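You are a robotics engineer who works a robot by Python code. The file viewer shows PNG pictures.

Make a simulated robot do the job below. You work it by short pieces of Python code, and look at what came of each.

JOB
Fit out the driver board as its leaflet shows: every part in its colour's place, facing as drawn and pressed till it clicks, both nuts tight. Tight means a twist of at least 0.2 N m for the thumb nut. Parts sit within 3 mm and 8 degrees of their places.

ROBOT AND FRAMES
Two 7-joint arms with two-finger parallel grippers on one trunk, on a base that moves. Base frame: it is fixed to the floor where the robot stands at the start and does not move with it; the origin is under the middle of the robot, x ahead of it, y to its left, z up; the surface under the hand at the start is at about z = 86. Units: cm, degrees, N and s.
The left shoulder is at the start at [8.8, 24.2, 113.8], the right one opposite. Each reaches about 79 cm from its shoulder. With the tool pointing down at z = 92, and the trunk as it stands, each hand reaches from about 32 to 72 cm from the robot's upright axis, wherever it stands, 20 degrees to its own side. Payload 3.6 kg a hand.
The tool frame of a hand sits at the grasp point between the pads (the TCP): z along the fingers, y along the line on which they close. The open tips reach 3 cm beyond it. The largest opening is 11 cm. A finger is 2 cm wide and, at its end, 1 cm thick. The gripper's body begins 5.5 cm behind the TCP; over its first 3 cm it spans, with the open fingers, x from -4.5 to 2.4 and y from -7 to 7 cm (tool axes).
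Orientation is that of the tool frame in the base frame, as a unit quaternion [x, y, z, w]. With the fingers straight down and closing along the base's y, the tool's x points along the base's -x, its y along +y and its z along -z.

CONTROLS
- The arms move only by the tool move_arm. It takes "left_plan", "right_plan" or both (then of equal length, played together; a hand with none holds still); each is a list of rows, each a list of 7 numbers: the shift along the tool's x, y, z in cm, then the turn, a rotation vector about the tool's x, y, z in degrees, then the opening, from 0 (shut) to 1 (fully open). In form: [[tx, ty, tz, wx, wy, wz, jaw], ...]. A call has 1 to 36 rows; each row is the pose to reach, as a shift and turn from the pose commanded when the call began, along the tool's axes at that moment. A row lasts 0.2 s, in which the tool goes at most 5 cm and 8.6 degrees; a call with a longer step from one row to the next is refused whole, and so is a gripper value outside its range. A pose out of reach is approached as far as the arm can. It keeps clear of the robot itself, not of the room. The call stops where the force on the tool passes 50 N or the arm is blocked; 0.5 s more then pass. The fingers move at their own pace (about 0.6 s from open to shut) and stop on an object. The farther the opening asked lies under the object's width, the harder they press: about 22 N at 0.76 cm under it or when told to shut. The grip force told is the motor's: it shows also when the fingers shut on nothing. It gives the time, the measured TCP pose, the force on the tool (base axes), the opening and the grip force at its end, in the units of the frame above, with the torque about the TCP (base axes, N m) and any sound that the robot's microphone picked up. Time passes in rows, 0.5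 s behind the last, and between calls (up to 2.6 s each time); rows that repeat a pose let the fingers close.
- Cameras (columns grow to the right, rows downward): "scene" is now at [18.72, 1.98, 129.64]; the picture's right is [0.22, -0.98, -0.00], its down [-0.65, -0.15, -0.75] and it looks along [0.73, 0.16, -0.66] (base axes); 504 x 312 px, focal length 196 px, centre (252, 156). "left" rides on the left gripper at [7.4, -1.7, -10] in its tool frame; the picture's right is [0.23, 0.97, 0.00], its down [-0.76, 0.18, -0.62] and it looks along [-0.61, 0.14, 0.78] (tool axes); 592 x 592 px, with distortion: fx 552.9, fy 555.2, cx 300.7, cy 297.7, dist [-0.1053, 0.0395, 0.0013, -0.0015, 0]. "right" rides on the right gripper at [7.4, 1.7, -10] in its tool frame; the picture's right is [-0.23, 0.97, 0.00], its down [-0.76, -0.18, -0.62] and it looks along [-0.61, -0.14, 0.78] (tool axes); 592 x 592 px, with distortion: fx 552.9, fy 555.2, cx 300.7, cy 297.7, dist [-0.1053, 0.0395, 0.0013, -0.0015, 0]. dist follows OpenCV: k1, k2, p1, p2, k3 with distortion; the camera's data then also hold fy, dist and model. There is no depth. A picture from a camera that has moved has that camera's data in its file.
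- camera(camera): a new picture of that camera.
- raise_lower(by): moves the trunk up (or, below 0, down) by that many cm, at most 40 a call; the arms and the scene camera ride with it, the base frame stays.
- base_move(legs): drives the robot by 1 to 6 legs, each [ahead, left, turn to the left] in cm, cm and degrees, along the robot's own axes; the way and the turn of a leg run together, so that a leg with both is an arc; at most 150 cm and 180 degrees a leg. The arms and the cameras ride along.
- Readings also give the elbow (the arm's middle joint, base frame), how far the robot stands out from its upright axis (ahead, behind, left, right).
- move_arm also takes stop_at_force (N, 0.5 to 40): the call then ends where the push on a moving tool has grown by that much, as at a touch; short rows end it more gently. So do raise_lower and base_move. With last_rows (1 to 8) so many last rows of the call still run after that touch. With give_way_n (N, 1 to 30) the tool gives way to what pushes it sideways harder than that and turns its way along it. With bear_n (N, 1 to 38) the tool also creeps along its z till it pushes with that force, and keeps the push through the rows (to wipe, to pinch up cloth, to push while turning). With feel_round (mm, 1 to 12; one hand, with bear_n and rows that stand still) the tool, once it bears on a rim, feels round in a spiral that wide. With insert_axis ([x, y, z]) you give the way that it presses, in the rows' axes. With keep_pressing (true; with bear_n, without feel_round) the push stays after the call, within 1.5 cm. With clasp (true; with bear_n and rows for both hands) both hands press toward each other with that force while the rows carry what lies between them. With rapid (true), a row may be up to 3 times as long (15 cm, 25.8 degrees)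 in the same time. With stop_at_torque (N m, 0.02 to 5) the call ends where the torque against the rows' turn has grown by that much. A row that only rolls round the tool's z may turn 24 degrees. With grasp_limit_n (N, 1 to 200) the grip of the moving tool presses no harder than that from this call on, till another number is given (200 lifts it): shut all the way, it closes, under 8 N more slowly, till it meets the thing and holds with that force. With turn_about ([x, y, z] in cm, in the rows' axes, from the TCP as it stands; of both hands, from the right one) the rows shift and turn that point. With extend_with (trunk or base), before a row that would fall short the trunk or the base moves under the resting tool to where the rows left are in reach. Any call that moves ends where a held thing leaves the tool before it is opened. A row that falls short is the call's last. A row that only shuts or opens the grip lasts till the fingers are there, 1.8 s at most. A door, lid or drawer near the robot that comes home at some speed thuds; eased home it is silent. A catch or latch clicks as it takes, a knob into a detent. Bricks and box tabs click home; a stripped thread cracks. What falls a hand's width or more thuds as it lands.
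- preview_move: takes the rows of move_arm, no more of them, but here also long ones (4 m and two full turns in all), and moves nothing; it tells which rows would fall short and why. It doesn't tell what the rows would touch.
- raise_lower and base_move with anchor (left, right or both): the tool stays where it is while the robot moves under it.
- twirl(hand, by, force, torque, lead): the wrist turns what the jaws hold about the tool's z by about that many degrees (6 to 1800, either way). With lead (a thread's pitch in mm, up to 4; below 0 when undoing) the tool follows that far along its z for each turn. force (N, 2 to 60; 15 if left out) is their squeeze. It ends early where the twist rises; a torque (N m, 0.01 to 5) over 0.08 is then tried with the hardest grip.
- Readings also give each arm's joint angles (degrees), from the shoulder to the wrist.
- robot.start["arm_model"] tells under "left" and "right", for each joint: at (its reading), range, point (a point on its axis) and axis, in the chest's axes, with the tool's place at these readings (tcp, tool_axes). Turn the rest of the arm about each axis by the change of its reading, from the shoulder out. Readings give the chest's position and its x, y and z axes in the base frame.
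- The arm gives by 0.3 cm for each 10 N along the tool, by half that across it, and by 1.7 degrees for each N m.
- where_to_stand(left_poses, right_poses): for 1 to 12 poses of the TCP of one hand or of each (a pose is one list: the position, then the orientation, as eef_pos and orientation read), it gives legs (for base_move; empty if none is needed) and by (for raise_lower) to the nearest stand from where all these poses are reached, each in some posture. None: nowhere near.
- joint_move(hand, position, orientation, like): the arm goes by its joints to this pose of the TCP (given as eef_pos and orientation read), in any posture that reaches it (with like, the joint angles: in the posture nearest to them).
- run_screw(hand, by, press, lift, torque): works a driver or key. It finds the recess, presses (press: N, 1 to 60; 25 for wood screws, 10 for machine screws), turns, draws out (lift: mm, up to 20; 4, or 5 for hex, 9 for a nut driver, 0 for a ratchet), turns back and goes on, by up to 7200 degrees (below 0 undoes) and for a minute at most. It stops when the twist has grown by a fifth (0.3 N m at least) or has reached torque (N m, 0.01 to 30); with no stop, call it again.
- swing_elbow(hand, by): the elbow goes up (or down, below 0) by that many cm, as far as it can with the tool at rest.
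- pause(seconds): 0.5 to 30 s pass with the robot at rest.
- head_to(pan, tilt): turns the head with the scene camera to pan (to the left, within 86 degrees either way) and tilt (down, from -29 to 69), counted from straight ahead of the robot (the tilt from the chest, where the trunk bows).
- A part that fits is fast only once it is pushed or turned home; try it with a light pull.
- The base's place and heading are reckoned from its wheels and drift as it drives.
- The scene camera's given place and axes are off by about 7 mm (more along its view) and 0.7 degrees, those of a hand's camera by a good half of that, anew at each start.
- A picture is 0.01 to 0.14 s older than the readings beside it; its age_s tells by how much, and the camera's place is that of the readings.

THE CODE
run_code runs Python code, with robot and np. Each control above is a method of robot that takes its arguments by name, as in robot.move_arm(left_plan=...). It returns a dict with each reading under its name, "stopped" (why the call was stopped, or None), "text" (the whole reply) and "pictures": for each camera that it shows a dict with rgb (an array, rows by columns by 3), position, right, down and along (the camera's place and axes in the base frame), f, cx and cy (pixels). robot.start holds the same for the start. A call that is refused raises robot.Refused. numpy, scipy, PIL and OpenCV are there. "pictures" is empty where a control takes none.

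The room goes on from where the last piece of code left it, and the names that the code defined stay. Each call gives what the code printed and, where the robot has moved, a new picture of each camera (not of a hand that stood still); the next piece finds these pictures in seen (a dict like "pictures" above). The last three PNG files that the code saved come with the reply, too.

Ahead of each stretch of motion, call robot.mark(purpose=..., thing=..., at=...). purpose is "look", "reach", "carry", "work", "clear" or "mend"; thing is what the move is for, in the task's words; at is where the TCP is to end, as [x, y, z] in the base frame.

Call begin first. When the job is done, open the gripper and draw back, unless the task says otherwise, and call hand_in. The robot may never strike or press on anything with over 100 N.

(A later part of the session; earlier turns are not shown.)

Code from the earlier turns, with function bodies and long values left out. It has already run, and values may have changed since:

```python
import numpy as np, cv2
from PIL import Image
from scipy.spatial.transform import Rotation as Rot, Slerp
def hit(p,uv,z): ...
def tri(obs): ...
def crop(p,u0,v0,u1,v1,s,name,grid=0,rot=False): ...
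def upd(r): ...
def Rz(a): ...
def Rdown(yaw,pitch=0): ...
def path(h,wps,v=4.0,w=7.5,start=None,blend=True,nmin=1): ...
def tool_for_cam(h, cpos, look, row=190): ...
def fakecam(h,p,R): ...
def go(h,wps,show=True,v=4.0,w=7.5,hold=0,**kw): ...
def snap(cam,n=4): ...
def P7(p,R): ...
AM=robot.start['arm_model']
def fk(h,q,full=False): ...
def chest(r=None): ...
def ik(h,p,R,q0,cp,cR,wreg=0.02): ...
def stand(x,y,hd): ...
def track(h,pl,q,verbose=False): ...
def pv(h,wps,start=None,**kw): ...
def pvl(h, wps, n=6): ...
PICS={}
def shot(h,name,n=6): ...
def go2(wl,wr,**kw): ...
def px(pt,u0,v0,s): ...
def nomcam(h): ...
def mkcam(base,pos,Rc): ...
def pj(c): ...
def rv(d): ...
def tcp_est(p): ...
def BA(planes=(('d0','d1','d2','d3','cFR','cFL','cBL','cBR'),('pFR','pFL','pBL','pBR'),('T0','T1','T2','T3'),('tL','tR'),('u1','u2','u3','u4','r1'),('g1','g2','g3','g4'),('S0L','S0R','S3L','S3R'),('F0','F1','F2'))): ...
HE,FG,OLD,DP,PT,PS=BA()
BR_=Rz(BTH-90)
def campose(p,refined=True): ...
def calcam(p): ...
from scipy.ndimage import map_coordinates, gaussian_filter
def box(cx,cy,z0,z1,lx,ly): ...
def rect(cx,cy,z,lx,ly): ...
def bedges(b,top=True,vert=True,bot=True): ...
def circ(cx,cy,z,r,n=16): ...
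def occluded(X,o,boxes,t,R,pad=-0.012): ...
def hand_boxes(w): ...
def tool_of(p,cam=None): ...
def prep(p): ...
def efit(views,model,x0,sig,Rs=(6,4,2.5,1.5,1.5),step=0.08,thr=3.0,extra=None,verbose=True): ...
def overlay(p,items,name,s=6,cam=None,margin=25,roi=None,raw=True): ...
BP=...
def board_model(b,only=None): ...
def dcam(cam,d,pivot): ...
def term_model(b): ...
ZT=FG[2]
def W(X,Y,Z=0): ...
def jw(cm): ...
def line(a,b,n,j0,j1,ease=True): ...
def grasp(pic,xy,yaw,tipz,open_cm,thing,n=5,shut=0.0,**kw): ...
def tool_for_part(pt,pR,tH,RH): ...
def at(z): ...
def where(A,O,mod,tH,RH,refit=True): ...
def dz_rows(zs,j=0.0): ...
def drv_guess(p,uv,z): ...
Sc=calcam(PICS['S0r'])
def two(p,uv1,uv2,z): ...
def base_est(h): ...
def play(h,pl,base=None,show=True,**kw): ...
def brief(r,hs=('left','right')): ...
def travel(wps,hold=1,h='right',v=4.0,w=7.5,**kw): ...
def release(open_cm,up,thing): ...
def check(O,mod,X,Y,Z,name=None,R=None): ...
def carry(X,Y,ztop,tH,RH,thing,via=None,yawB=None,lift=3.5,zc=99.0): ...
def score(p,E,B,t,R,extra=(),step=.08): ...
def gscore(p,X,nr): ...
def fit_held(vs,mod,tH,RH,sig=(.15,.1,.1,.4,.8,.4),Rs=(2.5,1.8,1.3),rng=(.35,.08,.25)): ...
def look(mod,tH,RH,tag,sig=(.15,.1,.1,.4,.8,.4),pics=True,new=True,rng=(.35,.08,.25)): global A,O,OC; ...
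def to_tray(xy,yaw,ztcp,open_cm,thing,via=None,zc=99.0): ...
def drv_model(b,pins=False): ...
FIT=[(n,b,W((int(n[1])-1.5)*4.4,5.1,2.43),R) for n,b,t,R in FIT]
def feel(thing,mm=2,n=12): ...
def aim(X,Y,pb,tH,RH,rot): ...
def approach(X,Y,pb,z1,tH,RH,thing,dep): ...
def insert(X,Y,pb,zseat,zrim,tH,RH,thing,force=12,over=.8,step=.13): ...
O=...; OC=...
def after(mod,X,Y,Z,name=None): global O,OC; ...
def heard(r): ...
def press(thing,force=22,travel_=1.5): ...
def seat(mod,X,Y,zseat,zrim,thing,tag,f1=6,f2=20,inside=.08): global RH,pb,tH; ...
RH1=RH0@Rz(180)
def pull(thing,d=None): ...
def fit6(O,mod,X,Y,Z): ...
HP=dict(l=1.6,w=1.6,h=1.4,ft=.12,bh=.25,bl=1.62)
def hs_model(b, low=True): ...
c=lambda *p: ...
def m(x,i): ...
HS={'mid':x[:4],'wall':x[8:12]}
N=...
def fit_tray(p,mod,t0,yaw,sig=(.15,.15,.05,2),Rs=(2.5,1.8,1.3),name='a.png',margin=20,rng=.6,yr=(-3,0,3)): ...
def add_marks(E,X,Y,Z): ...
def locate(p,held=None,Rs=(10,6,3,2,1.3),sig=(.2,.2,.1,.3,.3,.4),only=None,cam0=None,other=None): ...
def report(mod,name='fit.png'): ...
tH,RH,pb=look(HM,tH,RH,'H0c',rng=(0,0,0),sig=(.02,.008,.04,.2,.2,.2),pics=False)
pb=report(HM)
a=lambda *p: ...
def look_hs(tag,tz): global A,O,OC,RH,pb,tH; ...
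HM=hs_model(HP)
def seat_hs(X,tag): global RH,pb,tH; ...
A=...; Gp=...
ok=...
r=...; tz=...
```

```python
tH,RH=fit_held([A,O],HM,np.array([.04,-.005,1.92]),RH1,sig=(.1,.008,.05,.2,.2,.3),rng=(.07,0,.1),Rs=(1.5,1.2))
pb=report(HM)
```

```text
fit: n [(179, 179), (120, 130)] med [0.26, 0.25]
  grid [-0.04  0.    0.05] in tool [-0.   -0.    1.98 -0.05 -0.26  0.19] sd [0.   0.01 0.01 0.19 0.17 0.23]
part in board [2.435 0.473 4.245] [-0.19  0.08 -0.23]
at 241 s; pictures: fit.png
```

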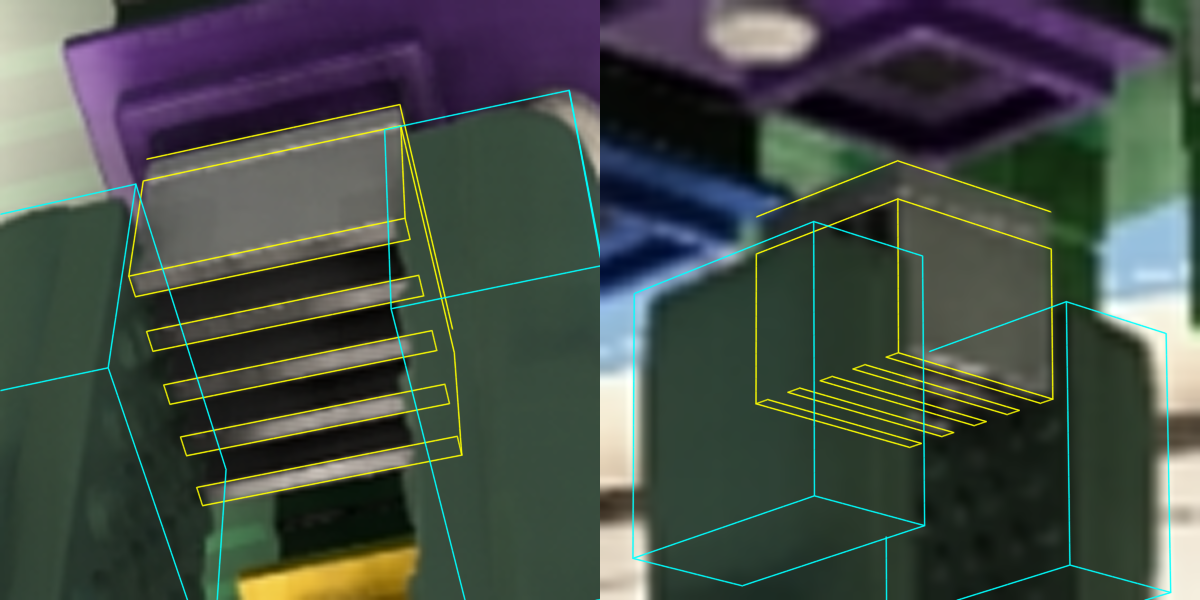

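```python
if seat_hs(2.2,'H2') and pull(N):
    FIT.append(('H2',HM[1],W(2.2,.5,3.06),BR_))
    release(2.6,5,N)
    d=HS['wall']
    to_tray(d[:2],d[3]-180,93.5,3.4,N,via=[[66,30],[62,-2]],zc=97.5)
    A=shot('right','tray_H4');Gp=fit_tray(A,HM,np.r_[d[:2],88.25],d[3],margin=70)
    after(hs_model(HP,False),2.2,.5,3.06)
```

```text
t=243.9 stop=stopped in row 10 (right hand): the force on the tool changed by as much as was asked; the commanded pose now 
 right pos [69.56, 44.93, 93.25] yaw 100.5 tilt [-0.4 -0.4] F [-1.6, -4.0, 2.6] M [-0.11, 0.02, 0.03] w 1.49 gf 22.1 q [75, 32, -74, 86, -145, 113, 122]
 heard: snap
  origin height now about 3.11 (seat 3.06, rim 3.36)
  pull from 2.6 [-1.02, -3.27, 0.07] rose 0.00 None
  pull from 0.07 [-0.93, -2.82, -4.58] rose 0.00 None
t=252.3 stop=None
 right pos [56.24, -28.49, 93.26] yaw 75.9 tilt [0.1 0.4] F [-0.1, 0.8, 0.5] M [-0.04, -0.02, -0.02] w 3.44 gf 0.1 q [72, 121, -107, 71, -81, 69, 55]
fit: n [(303, 318)] med [0.27]
  tray pose [  56.33  -28.38   88.25 -104.68] grid [ 8.43 -0.08  0.04  0.  ]
  cam shift left [ 0.   -0.02  0.01  0.02  0.01  0.  ]
fit: n [(200, 200)] med [0.42]
  seat z [3.07] [0.007]
at 252 s; pictures: scene, right, a.png
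```

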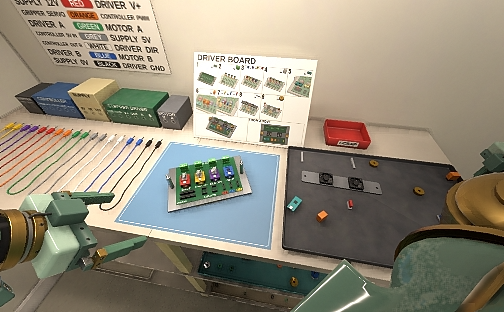

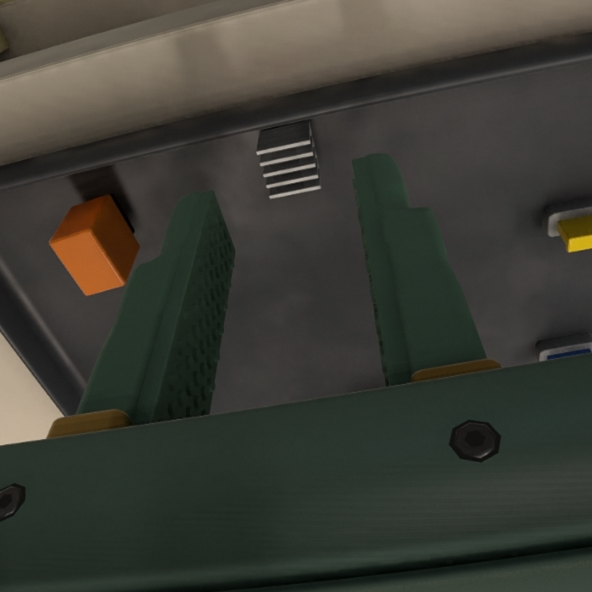

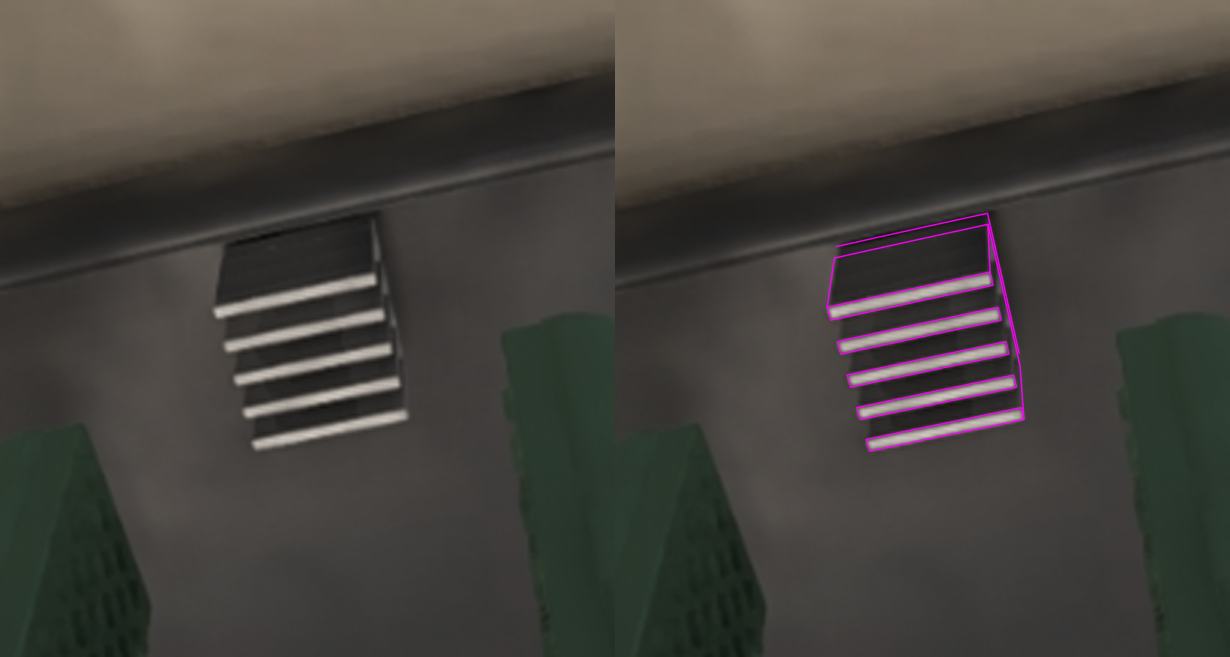

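```python
Rg=Rdown(Gp[3]-180)
print('wall',(Rg.T@(hit(calcam(A),(285,121),88.0)-Gp[:3])).round(2))
r=grasp(A,Gp[:2]-(Rg@[.25,0,0])[:2],Gp[3]-180,88.25-.8,2.6,N)
tz=r['right_eef_pos'][2]-88.27-.03;print(tz)
carry(6.6,.5,3.37+1.1,np.array([.25,0,tz]),RH1,N,via=[[62,-2],[66,29]],yawB=-259,zc=98.3)
tH,RH,pb=look(HM,np.array([.25,-.005,tz]),RH1,'H3',sig=(.1,.008,.05,.2,.2,.3),rng=(.25,0,.2),pics=False);pb=report(HM)
```

```text
wall [1.38 0.22 0.25]
t=254.3 stop=None
 right pos [56.51, -28.09, 89.96] yaw 75.2 tilt [ 0.  -0.3] F [0.03, -0.15, 0.25] M [-0.02, 0.02, 0.01] w 1.46 gf 21.3 q [75, 118, -113, 70, -79, 64, 59]
1.6599999999999977
t=258.9 stop=None
 right pos [70.34, 40.81, 94.14] yaw 100.7 tilt [-0.2 -0. ] F [-1.2, 0.4, -0.1] M [0.0, -0.03, 0.02] w 1.46 gf 21.7 q [73, 39, -70, 93, -146, 115, 120]
  cam shift right [-0.07  0.02 -0.06  0.06 -0.14  0.08]
  cam shift left [-0.01  0.   -0.    0.01 -0.02 -0.01]
fit: n [(221, 223), (83, 89)] med [0.3, 0.15]
  grid [0.1  0.   0.15] in tool [ 0.34  0.    1.81 -0.1  -0.22  0.12] sd [0.   0.01 0.01 0.18 0.17 0.21]
part in board [6.795 0.462 4.295] [-0.14  0.25 -0.09] tool [70.25 40.81 94.1 ]
part in board [6.795 0.462 4.295] [-0.14  0.25 -0.09]
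at 259 s; pictures: scene, right, fit.png
```

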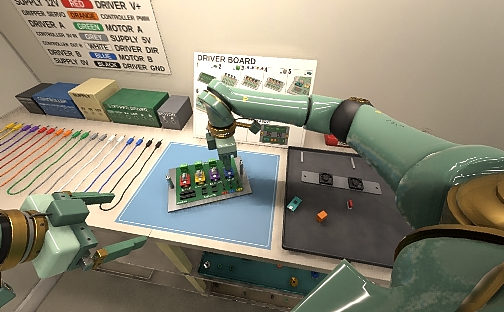

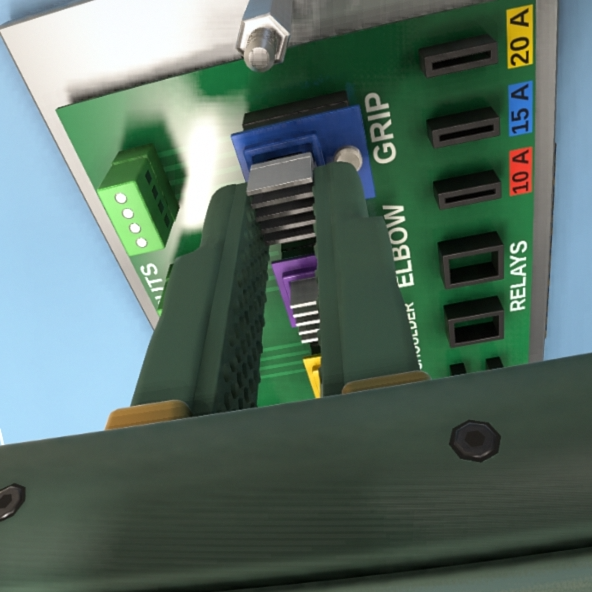

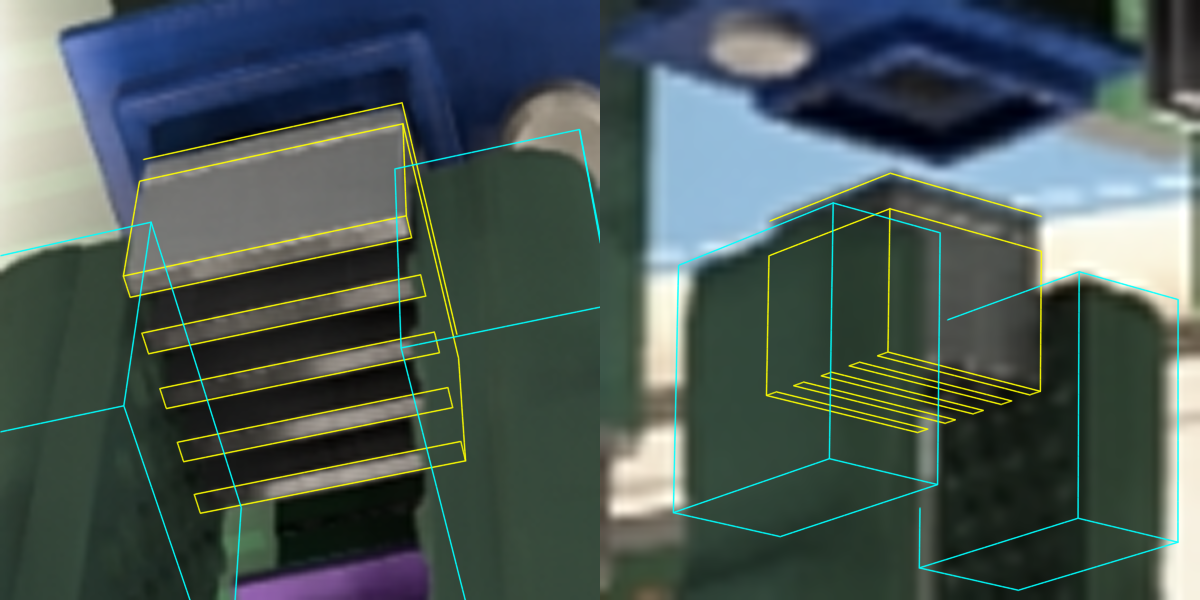

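```python
S=PICS['S0l'];t,R=tcp_est(S);t=Rz(OLD[2])@t+[OLD[0],OLD[1],0.05];R=Rz(OLD[2])@R
S['cam']=(t+R@HE['left'][0],R@HE['left'][1]);Sl=calcam(S)
P=hit(Sl,[(177.5,169),(229,136.5),(245,160),(196,190)],87.95);print(P.round(2),np.linalg.norm(np.roll(P,1,0)-P,axis=1).round(2))
yM=np.degrees(np.arctan2(*((P[0]+P[3])-(P[1]+P[2]))[1::-1]));cM=P.mean(0);print(cM,yM)
print((Rz(yM).T@(hit(Sl,(232,153),88.3)-cM)).round(2),(Rz(yM).T@(hit(Sl,(205,167),88.05)-cM)).round(2))
ims=[cv2.resize(p['rgb'][v-hw:v+hw,u-hw:u+hw],(450,450),interpolation=cv2.INTER_CUBIC) for p,u,v,hw in ((S,211,163,45),(S,128,85,45),(PICS['tray_H4'],95,240,75))]
Image.fromarray(np.concatenate(ims,1)).save('a.png')
```

```text
[[58.94 20.2  87.95]
 [55.71 23.48 87.95]
 [57.21 24.86 87.95]
 [60.33 21.7  87.95]] [2.05 4.6  2.03 4.44]
[58.0487746  22.55825217 87.95      ] -45.349760731670536
[-1.87 -0.01  0.35] [ 0.48 -0.11  0.1 ]
at 259 s; pictures: a.png
```

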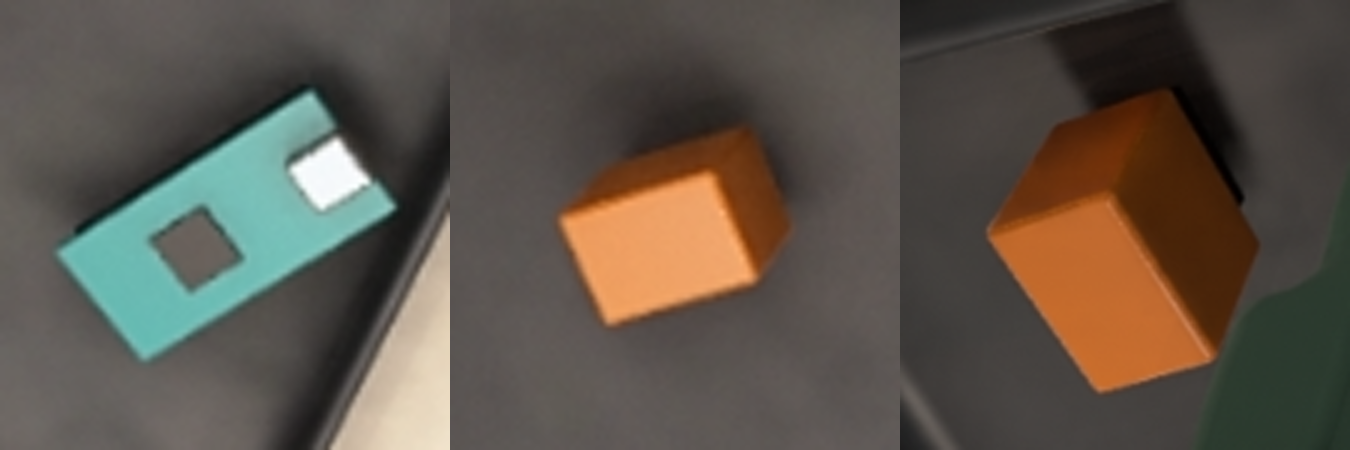

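```python
H4=calcam(PICS['tray_H4']);c=lambda *p:px((p[0]-900,p[1]),20,165,3);a=lambda *p:px(p,170,70,4.5)
q=[tri([(H4,c(*u)),(Sc,a(*v))]) for u,v in (((988,232),(125,1091)),((1112,190),(115,1035)),((1216,358),(217,1030)),((1099,394),(226,1084)))]
for X,e in q: print(X.round(2),e)
P=np.array([X for X,e in q]);cK=P.mean(0);yK=np.degrees(np.arctan2(*(P[1]-P[0]+P[2]-P[3])[1::-1]));print(cK,yK)
KP=dict(w=1.6,l=2.2,h=2.4,pw=.98,pl=1.58,ph=.7)
def relay_model(b):
    B=[box(0,0,-b['h'],0,b['w'],b['l']),box(0,0,-b['h']-b['ph'],-b['h'],b['pw'],b['pl'])]
    return bedges(B[0]),B
ks=['w','l','h'];vs=[PICS['tray_H4'],PICS['S0r']]
def m(x,i):
    b=dict(KP);b.update(zip(ks,x[8:]));return (*relay_model(b),x[4*i:4*i+3],Rz(x[4*i+3]),None)
x,sd=efit(vs,m,np.r_[cK,yK,cK,yK,1.6,2.2,2.4],np.r_[[.1,.1,.05,2]*2,.1,.1,.3],Rs=(5,3,2,1.3,1.3));print(x.round(2))
KP.update(zip(ks,x[8:].round(3).tolist()));KM=relay_model(KP);KFAR=x[:4]
overlay(vs[0],[(*KM,x[:3],Rz(x[3]),(255,0,255))],'b.png',s=4,margin=10)
c=lambda *p:px((p[0]-450,p[1]),83,40,5);P=hit(Sl,[c(557,217),c(713,170),c(758,281),c(608,327)],x[2]);KNEAR=np.r_[P.mean(0),np.degrees(np.arctan2(*(P[3]-P[0]+P[2]-P[1])[1::-1]))];print(KNEAR)
MP=dict(l=4.5,w=2.0,t=.16,cx=.45,ch=.95,ux=-1.85,ul=.85,uw=.8,uh=.35)
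def mcu_model(b):
    B=[box(0,0,-b['t'],0,b['l'],b['w']),box(b['cx'],0,0,.1,b['ch'],b['ch']),box(b['ux'],0,0,b['uh'],b['ul'],b['uw'])]
    E=bedges(B[0])+rect(b['cx'],0,.1,b['ch'],b['ch'])+bedges(B[2])
    for s in (-1,1): B+=[box(0,s*.75,-.68,-b['t'],4.25,.5),box(0,s*.75,-1.21,-.68,3.8,.1)]
    return E,B
MM=mcu_model(MP)
if seat_hs(6.6,'H3') and pull(N):
    FIT.append(('H3',HM[1],W(6.6,.5,3.06),BR_))
    release(2.6,5,N)
    N='teal controller module'
    to_tray(cM[:2],yM-180,93.4,3.8,N,via=[[64,33]],zc=97)
    A=shot('right','tray_M');Gp=fit_tray(A,MM,np.r_[cM[:2],87.97],yM,margin=70,rng=.8)
    after(hs_model(HP,False),6.6,.5,3.06)
```

```text
[ 63.41 -30.28  89.66] [array([-1.7,  1.3]), array([-0.1, -0.6])]
[ 62.03 -30.02  89.53] [array([-0.6,  0.5]), array([-0.1, -0.2])]
[ 62.48 -27.86  89.43] [array([-0.4,  0.3]), array([-0. , -0.2])]
[ 63.88 -28.11  89.52] [array([-0.8,  0.6]), array([-0. , -0.3])]
[ 62.9490985  -29.06919087  89.53704905] 169.65094432050057
fit: n [(150, 159), (200, 207)] med [0.21, 0.28]
[ 62.96 -29.03  89.5  170.63  62.97 -29.1   89.56 170.67   1.5    2.12
   2.31]
[53.33715025 16.509898   89.50016802 27.30564379]
t=261.8 stop=stopped in row 12 (right hand): the force on the tool changed by as much as was asked; the commanded pose now 
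 right pos [70.4, 40.88, 93.0] yaw 100.7 tilt [-0.2 -0. ] F [-1.2, -0.8, 2.1] M [-0.08, 0.06, 0.02] w 1.46 gf 21.5 q [72, 39, -70, 91, -146, 114, 120]
 heard: snap
  origin height now about 3.16 (seat 3.06, rim 3.36)
  pull from 2.1 [-2.97, -0.64, -3.57] rose 0.00 None
t=266.3 stop=None
 right pos [57.89, 22.47, 93.26] yaw 134.7 tilt [-0.2  0.2] F [-0.4, 0.4, 0.8] M [0.02, 0.0, 0.0] w 3.75 gf 0.1 q [59, 79, -71, 137, -138, 98, 102]
fit: n [(204, 289)] med [0.33]
  tray pose [ 57.87  22.31  88.09 -45.9 ] grid [ 6.31 -0.2  -0.2   0.  ]
  cam shift left [-0.02  0.02  0.02 -0.01 -0.05  0.01]
fit: n [(198, 200)] med [0.4]
  seat z [3.035] [0.007]
at 266 s; pictures: scene, right, b.png, a.png
```

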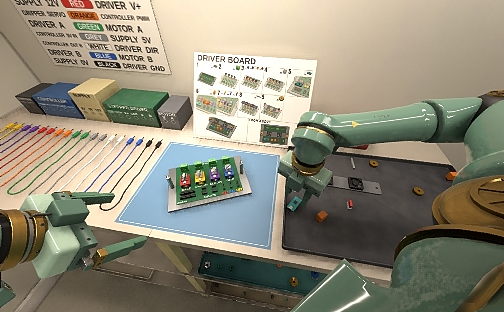

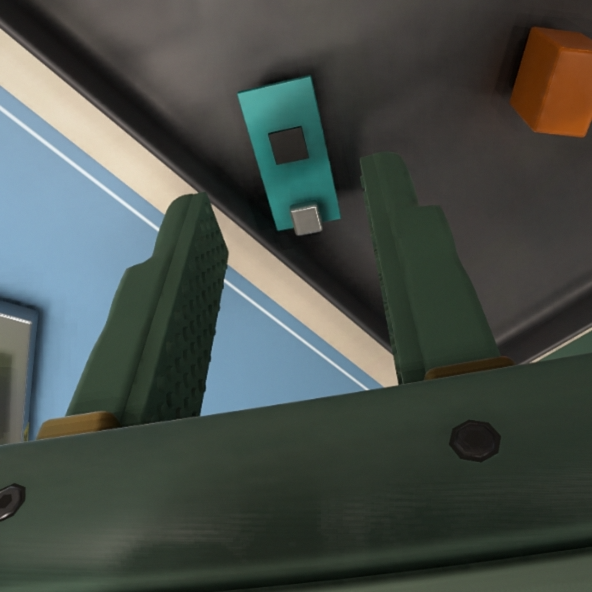

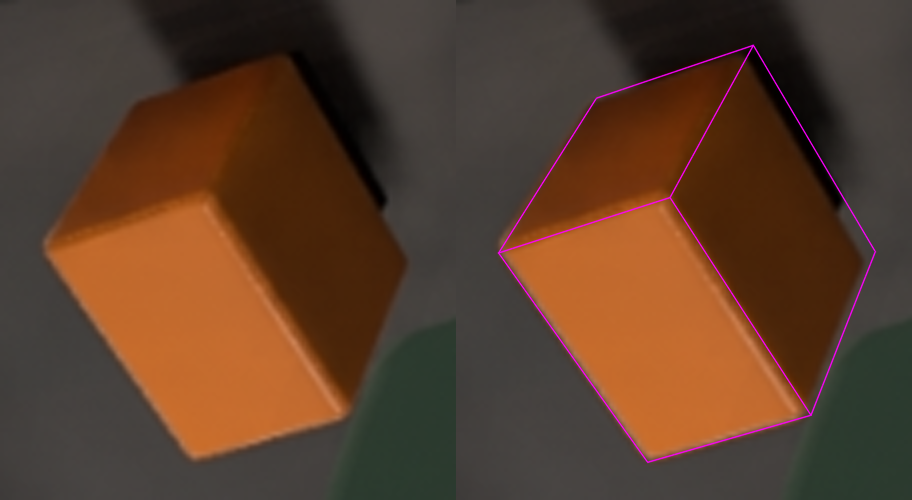

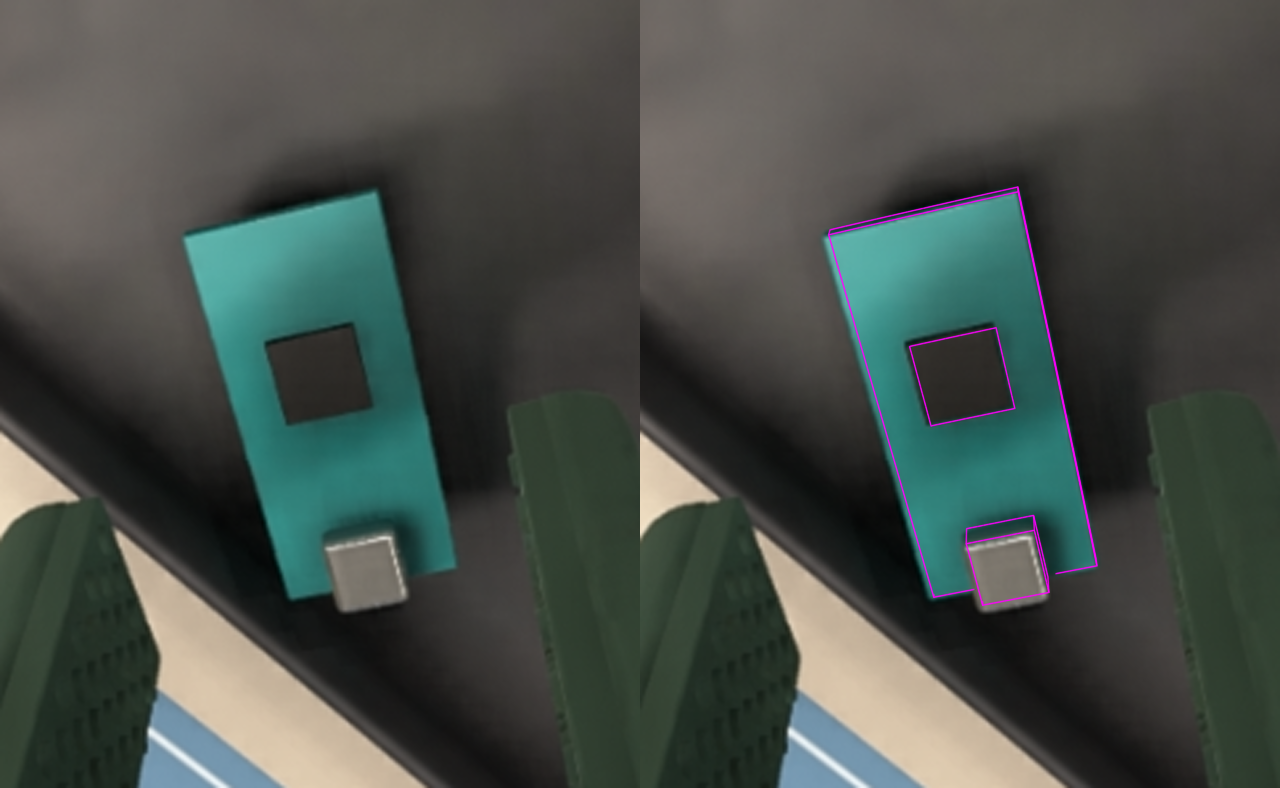

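```python
MP.update(l=4.55,w=2.08,ch=1.0,cx=.5,ul=.92,uw=.8,ux=-1.9,uh=.32)
ks=['l','w','cx','ch','ux','ul','uw','uh'];vs=[A,PICS['S0l']]
def m(x,i):
    b=dict(MP);b.update(zip(ks,x[8:]));return (*mcu_model(b),x[4*i:4*i+3],Rz(x[4*i+3]),None)
g0=np.r_[hit(calcam(A),(290.5,158),87.97),-45.9]
x,sd=efit(vs,m,np.r_[g0,cM,yM,[MP[k] for k in ks]],np.r_[[.1,.1,.03,2],[.1,.1,.1,2],[.05]*8],Rs=(4,2.5,1.5,1.3));print(x.round(3))
MP.update(zip(ks,x[8:].round(3).tolist()));MM=mcu_model(MP);Gp=x[:4]
overlay(A,[(*MM,x[:3],Rz(x[3]),(255,0,255))],'a.png',s=4,margin=10)
Rg=Rdown(Gp[3]-180)
print([(Rg.T@(hit(calcam(A),uv,88.0)-Gp[:3])).round(2) for uv in ((169,158),(215,200),(300,268))])
```

```text
fit: n [(270, 296), (274, 285)] med [0.19, 0.22]
[ 57.857  22.385  87.983 -45.793  58.032  22.473  87.903 -45.44    4.562
   2.085   0.504   1.008  -1.909   0.935   0.781   0.369]
[array([ 0.89, -3.54, -0.02]), array([-0.77, -2.64, -0.02]), array([-3.88, -0.64, -0.02])]
at 266 s; pictures: a.png
```

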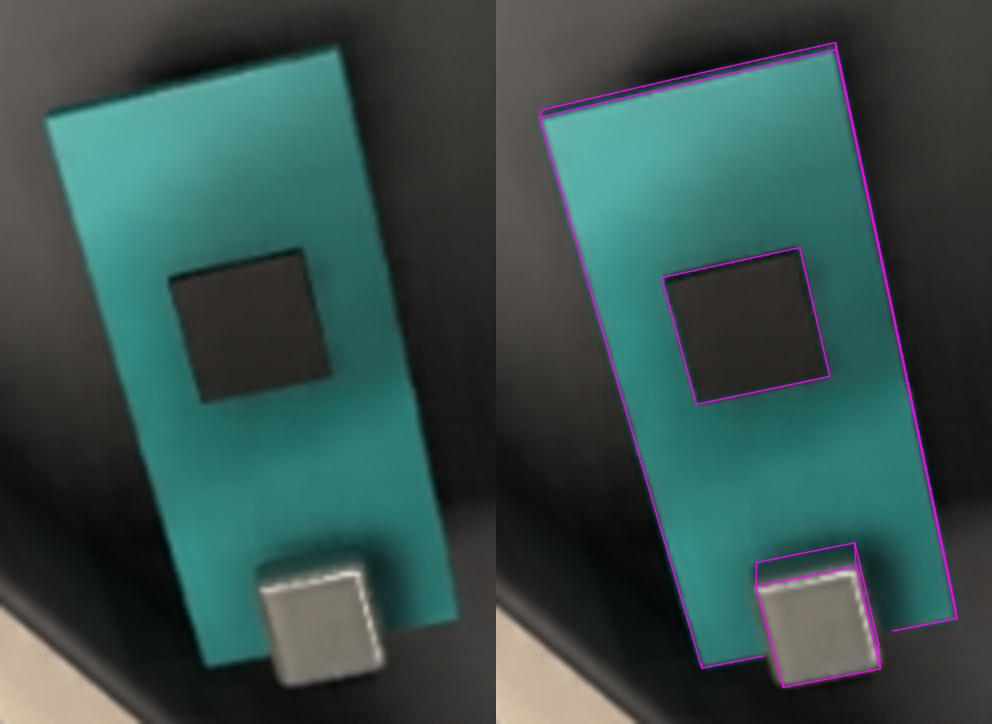

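```python
def foot(g,yaw,open_cm,z,xo=0):
    Rg=Rdown(yaw);E=[]
    for s in (-1,1): E+=rect(-xo,s*(open_cm/2+.54),0,2.04,1.08)
    return (E,[],np.array([g[0],g[1],z]),Rg,(0,255,255))
q=dict(A);q['rgb']=(255*(A['rgb']/255.)**.55).astype('u1')
overlay(q,[foot(Gp,Gp[3]-180,2.9,88.0,-.25)],'a.png',roi=(130,60,400,330),raw=False,s=3)
```

```text
at 266 s; pictures: a.png
```

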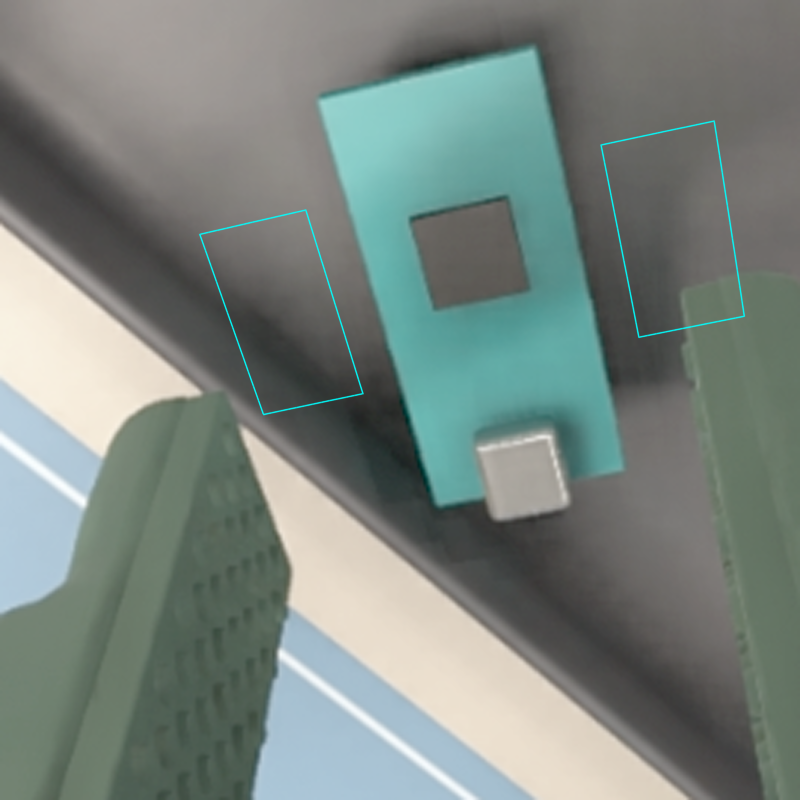

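```python
r=grasp(A,Gp[:2]+(Rg@[.45,0,0])[:2],Gp[3]-180,87.48,2.8,N,stop_at_force=6)
if r['stopped'] is None and 1.8<r['right_width']<2.2:
    tz=r['right_eef_pos'][2]-87.98
    tH=np.array([-.45,0,ZT-.5]);RH=RH1
    carry(BP['mx'],BP['my'],2.06+1.1,tH,RH,N,via=[[60,34]],yawB=-259,zc=97.5)
    tH,RH,pb=look(MM,tH,RH,'M')
```

```text
t=268.8 stop=None
 right pos [58.1, 22.06, 90.35] yaw 134.2 tilt [0.3 0. ] F [-0.05, 0.2, 0.1] M [-0.01, -0.01, 0.0] w 2.00 gf 22.1 q [55, 78, -73, 134, -141, 93, 104]
t=272.0 stop=None
 right pos [63.17, 51.86, 93.04] yaw 100.7 tilt [ 0.2 -0.1] F [-0.4, 0.0, 0.6] M [0.0, 0.02, -0.02] w 2.00 gf 22.2 q [77, 22, -78, 87, -146, 113, 134]
  cam shift right [-0.05 -0.06 -0.19  0.08 -0.29 -0.  ]
  cam shift left [ 0.02  0.02 -0.02 -0.02  0.01  0.04]
fit: n [(157, 181), (164, 168)] med [0.26, 0.44]
  grid [-0.03  0.    0.15] in tool [-0.5   0.    2.33  0.08 -0.89 -0.06] sd [0.01 0.   0.01 0.27 0.25 0.11]
part in board [-6.214 -4.476  2.6  ] [0.52 0.7  0.02] tool [63.12 51.86 92.93]
at 272 s; pictures: scene, right, fit.png
```

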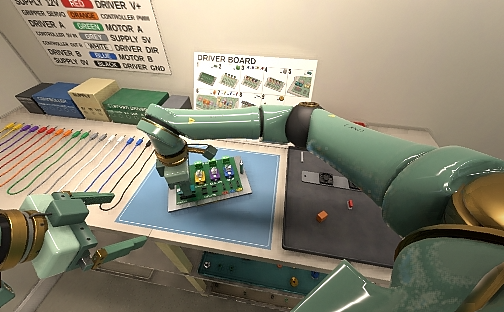

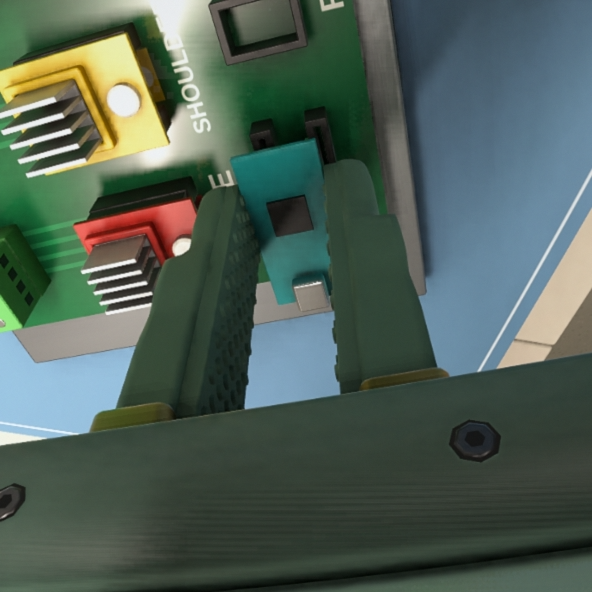

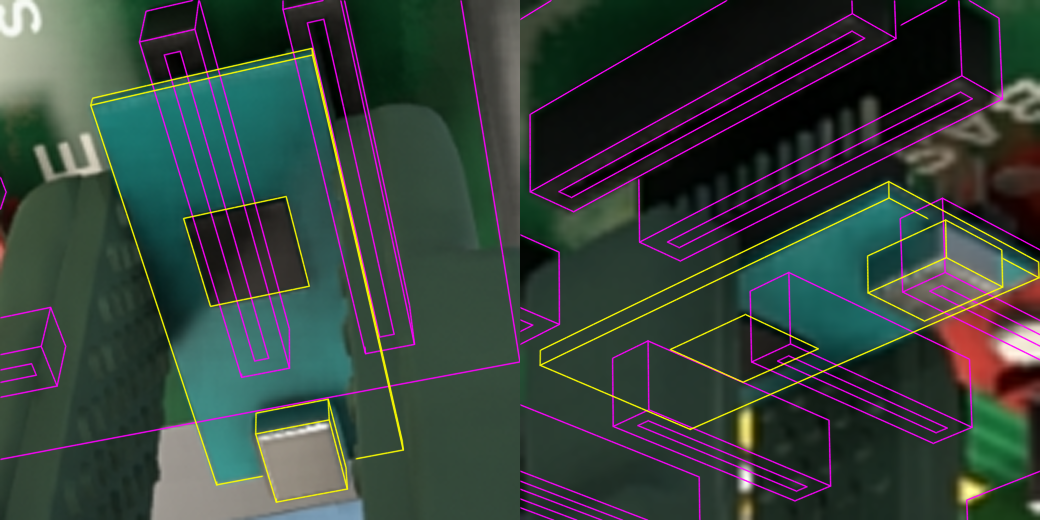

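```python
def seat(mod,X,Y,zseat,zrim,thing,tag,f1=9,f2=22,inside=.08,tol=.05):
    global tH,RH,pb
    ok,z=insert(X,Y,pb,zseat,zrim,tH,RH,thing,force=f1)
    if not ok:
        tH,RH,pb=look(mod,tH,RH,tag+'b',rng=(.04,0,.1),sig=(.05,.03,.08,.3,.5,.3),pics=True)
        e=np.abs(pb[:2]-[X,Y]).max()
        if pb[2]<zrim-inside or (e<tol and pb[2]<zrim+.06): ok=press(thing,f2)
        elif e<.2 and pb[2]<zrim+.1: ok=feel(thing,2,f2)
    return ok
ok=seat(MM,BP['mx'],BP['my'],1.55,2.06,N,'M',f1=10,f2=24,tol=.04)
print(ok)
```

```text
t=274.8 stop=stopped in row 11 (right hand): the force on the tool changed by as much as was asked; the commanded pose now 
 right pos [62.85, 51.63, 92.45] yaw 100.6 tilt [0.6 0.1] F [2.0, 1.1, 1.8] M [0.03, -0.03, 0.03] w 2.00 gf 22.2 q [76, 22, -78, 88, -146, 112, 135]
  origin height now about 2.01 (seat 1.55, rim 2.06)
  cam shift right [ 0.01  0.   -0.08  0.08 -0.44  0.1 ]
  cam shift left [ 0.01  0.01  0.01  0.02  0.02 -0.06]
fit: n [(167, 181), (151, 170)] med [0.24, 0.44]
  grid [-0.  0.  0.] in tool [-0.5   0.01  2.32  0.33  0.03  0.09] sd [0.01 0.   0.01 0.25 0.22 0.11]
part in board [-6.158 -4.812  1.989] [ 1.4   0.91 -0.03] tool [62.79 51.73 92.31]
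t=283.5 stop=stopped in row 3 (right hand): it sank and bears again, or is held from two sides; the commanded pose is now t
 right pos [62.9, 51.62, 91.95] yaw 100.7 tilt [-1.1  2.1] F [1.47, 1.76, 7.68] M [-0.04, 0.07, 0.04] w 2.00 gf 22.9 q [74, 23, -76, 88, -145, 110, 135]
 the right tool went since the first touch: [0.11, -0.08, -0.42]
 heard: snap
True
at 284 s; pictures: scene, right, fit.png
```

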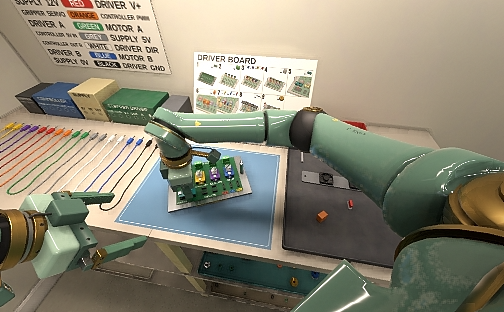

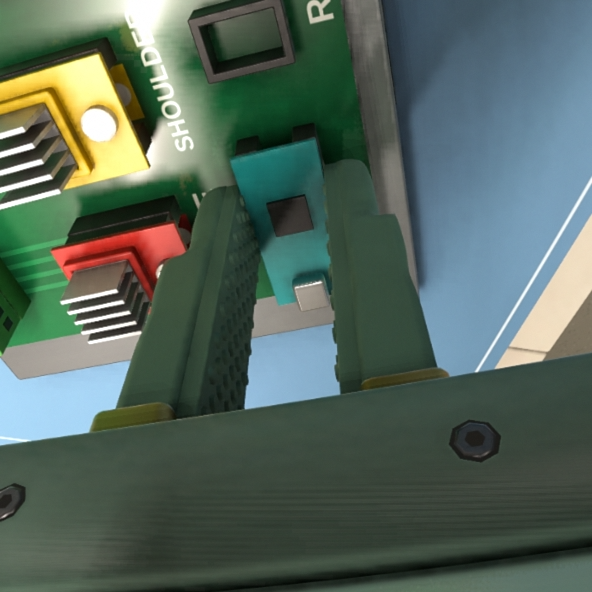

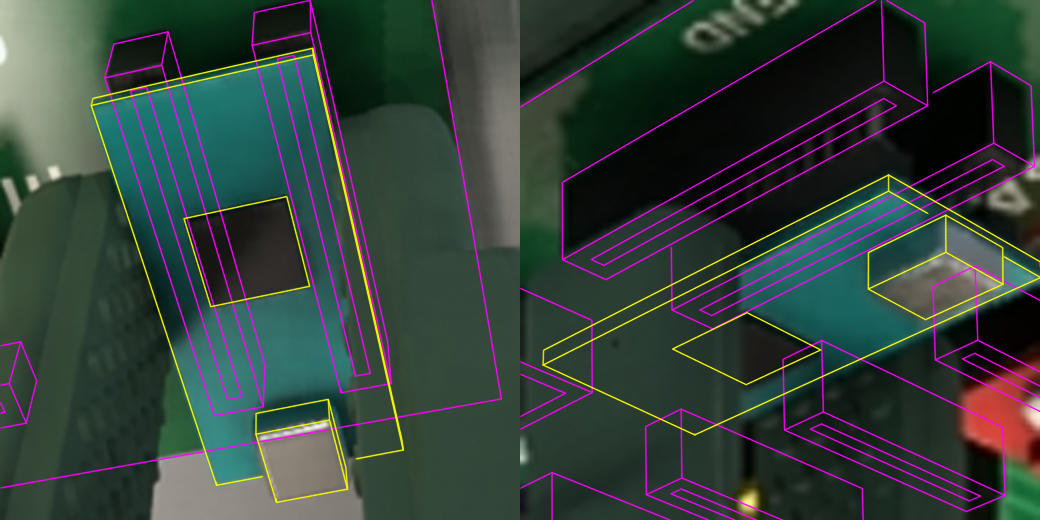

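```python
tH,RH,pb=look(MM,tH,RH,'Mc',rng=(.08,0,.1),sig=(.1,.03,.08,2,2,.5))
q=dict(O);q['rgb']=(255*(O['rgb']/255.)**.5).astype('u1');crop(q,280,50,400,140,8,'a.png',rot=True)
```

```text
cam shift right [ 0.01 -0.   -0.05  0.11 -0.35  0.06]
  cam shift left [ 0.   -0.01  0.    0.01  0.01  0.01]
fit: n [(170, 182), (155, 170)] med [0.25, 0.32]
  grid [-0.01  0.    0.  ] in tool [-0.47  0.01  2.29  1.66  0.84  0.12] sd [0.01 0.   0.01 0.38 0.23 0.11]
part in board [-6.125 -4.779  1.629] [ 1.77  2.32 -0.05] tool [62.89 51.66 91.9 ]
at 284 s; pictures: fit.png, a.png
```

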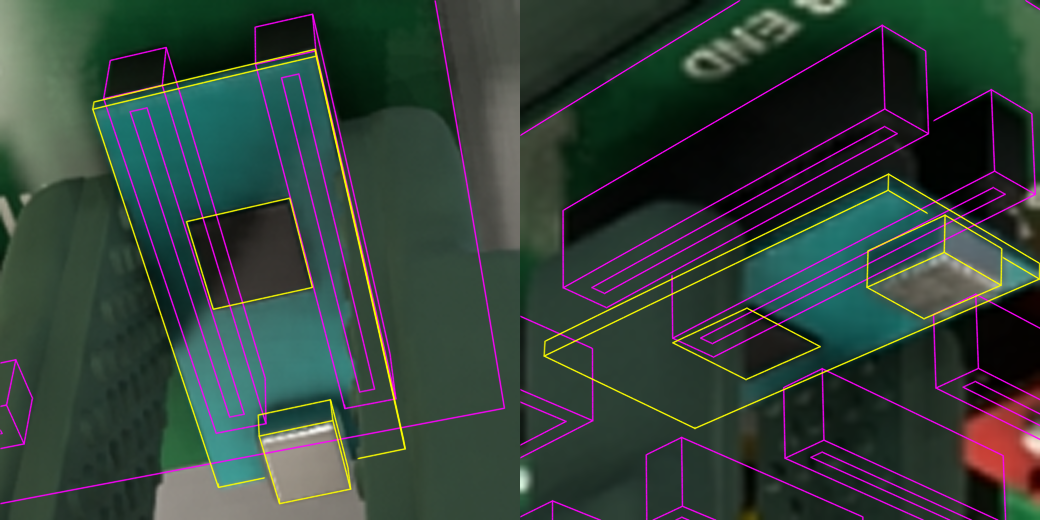

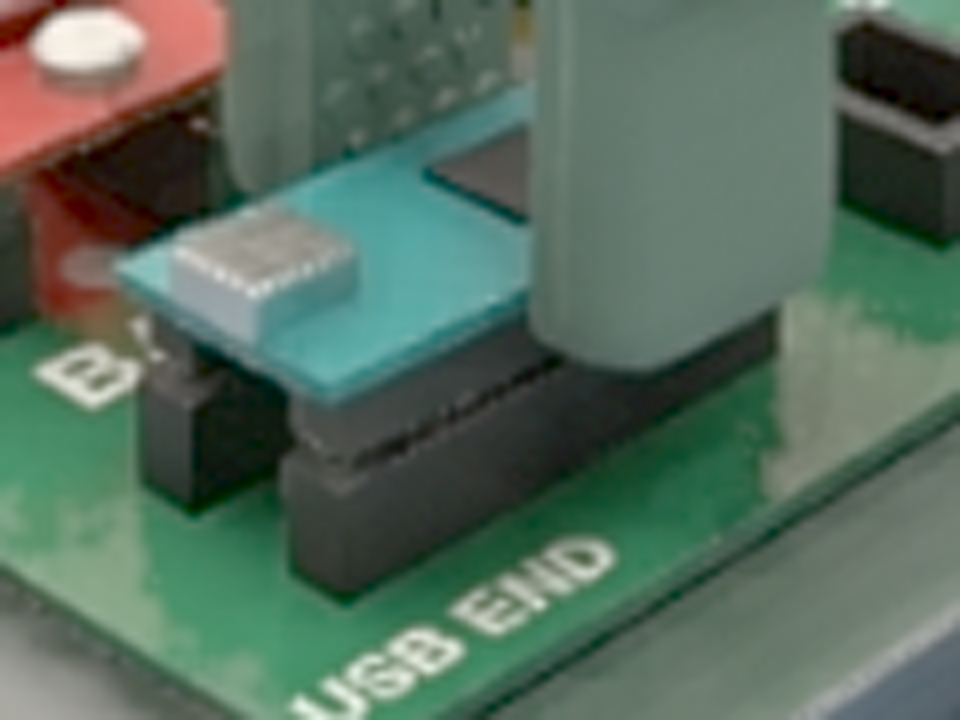

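```python
cur=tool_of(A);pR0=cur[1]@RH;p0=cur[0]+cur[1]@tH
w=np.array(Rot.from_matrix(BR_@pR0.T).as_rotvec(degrees=True));w=BR_.T@w;w=BR_@(w*[.6,1.1,0])
p1=W(-6.2,-4.76,1.55);pl=[]
for s,dz in [(.25,.1),(.5,.2),(.75,.3),(1,.42),(1,.56),(1,.7),(1,.85),(1,1.0)]:
    pl.append((*tool_for_part(p0+(p1-p0)*s-[0,0,dz],rv(w*s)@pR0,tH,RH),0))
robot.mark(purpose='work',thing=N,at=[float(v) for v in tool_for_part(p1,BR_,tH,RH)[0]])
r=play('right',pl,cur,stop_at_force=24)
tH,RH,pb=look(MM,tH,RH,'Md',rng=(.08,0,.1),sig=(.1,.03,.08,2,2,.5),pics=False)
q=dict(O);q['rgb']=(255*(O['rgb']/255.)**.5).astype('u1');crop(q,280,50,400,140,6,'a.png',rot=True)
```

```text
t=285.4 stop=None
 right pos [63.01, 51.83, 91.94] yaw 100.9 tilt [-1.2 -0.4] F [-1.4, -4.3, 18.9] M [-0.06, 0.11, -0.01] w 2.00 gf 21.7 q [76, 21, -78, 85, -145, 112, 133]
  cam shift right [-0.02 -0.03 -0.1   0.04 -0.36  0.04]
  cam shift left [-0.09 -0.08  0.05  0.04 -0.04 -0.05]
fit: n [(168, 181), (156, 169)] med [0.28, 0.47]
  grid [-0.01  0.    0.  ] in tool [-0.49  0.01  2.3  -0.24 -0.88 -0.06] sd [0.01 0.   0.01 0.43 0.28 0.12]
part in board [-6.218 -4.767  1.519] [0.98 0.77 0.08] tool [62.89 51.83 91.82]
at 285 s; pictures: scene, a.png
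```

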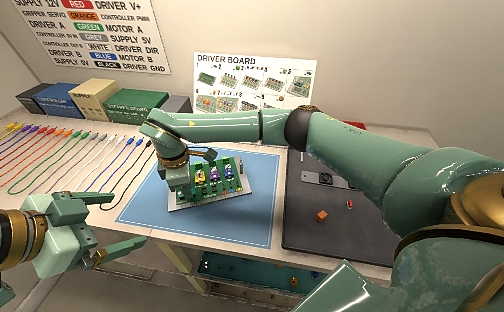

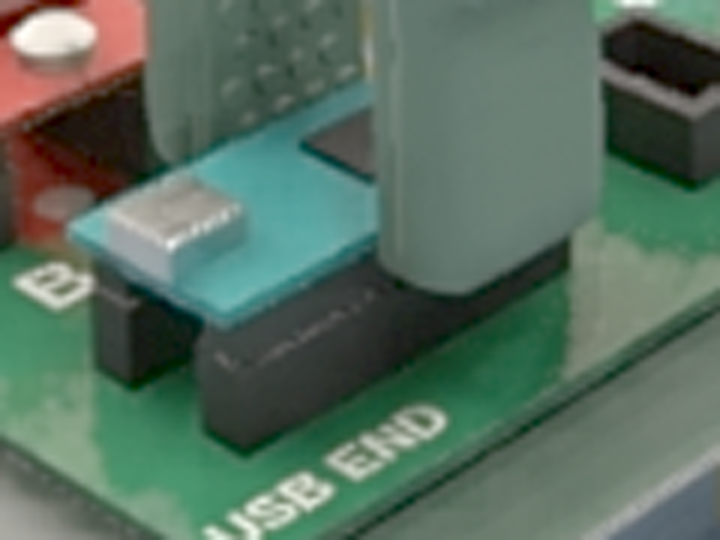

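```python
KP.update(w=1.5,l=2.1,h=2.15,ph=.6);KM=relay_model(KP)
kn=fit_tray(PICS['tray_M'],KM,np.r_[KNEAR[:2],89.52],KNEAR[3],name=None)
if pull(N):
    FIT.append(('M',MM[1],W(BP['mx'],BP['my'],1.55),BR_))
    p,R=base_est('right');robot.mark(purpose='clear',thing=N,at=[float(v) for v in p+[0,0,6]])
    play('right',[(p,R,jw(2.8))],(p,R),show=False)
    r=upd(robot.raise_lower(by=6,anchor='left'));brief(r);cp,cR=chest();print(cp+cR@np.array(AM['right']['point'][1]))
    N='orange relay'
    to_tray(kn[:2],kn[3]-180,94.7,3.8,N,via=[[60,32]],zc=97.5)
    A=shot('right','tray_K1');Gp=fit_tray(A,KM,np.r_[kn[:2],89.52],kn[3],margin=40)
    O=shot('left','O');locate(O,cam0=OC,Rs=(7,4,2,1.3),sig=(.2,)*6);OC=O['cam'];fit6(O,MM,BP['mx'],BP['my'],1.55)
```

```text
fit: n [(127, 144)] med [0.3]
  tray pose [53.13 16.41 89.56 25.47] grid [ 4.29 -0.24 -0.08 -3.  ]
  pull from 18.9 [-1.27, -0.96, -1.3] rose 0.00 None
t=288.8 stop=None
 left pos [48.42, 60.55, 102.54] yaw -46.9 tilt [ 30.2 -23. ] F [0.2, 0.1, -0.3] M [0.01, 0.01, -0.02] w 11.01 gf 0.0 q [67, 45, -78, 121, 79, -60, 11]
 right pos [63.14, 51.85, 97.8] yaw 100.9 tilt [-1.3 -0.4] F [-0.8, -0.1, 0.0] M [-0.02, -0.01, -0.02] w 2.78 gf 0.1 q [77, 20, -82, 81, -139, 108, 134]
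[ 31.199561  15.982119 127.122446]
t=292.8 stop=None
 right pos [53.05, 16.39, 94.92] yaw -154.7 tilt [-0.1  0.1] F [-0.1, 0.8, -0.5] M [0.08, 0.01, -0.01] w 3.71 gf 0.1 q [73, 89, -104, 140, -142, 81, 38]
fit: n [(175, 201)] med [0.46]
  tray pose [53.12 16.37 89.48 25.54] grid [ 6.04  0.   -0.04  0.  ]
  cam shift left [ 0.11  0.08 -0.05 -0.01  0.05 -0.04]
fit: n [(275, 295)] med [0.19]
[ 1.557  0.841 -0.3  ] [0.004 0.292 0.157]
at 293 s; pictures: scene, right, a.png
```

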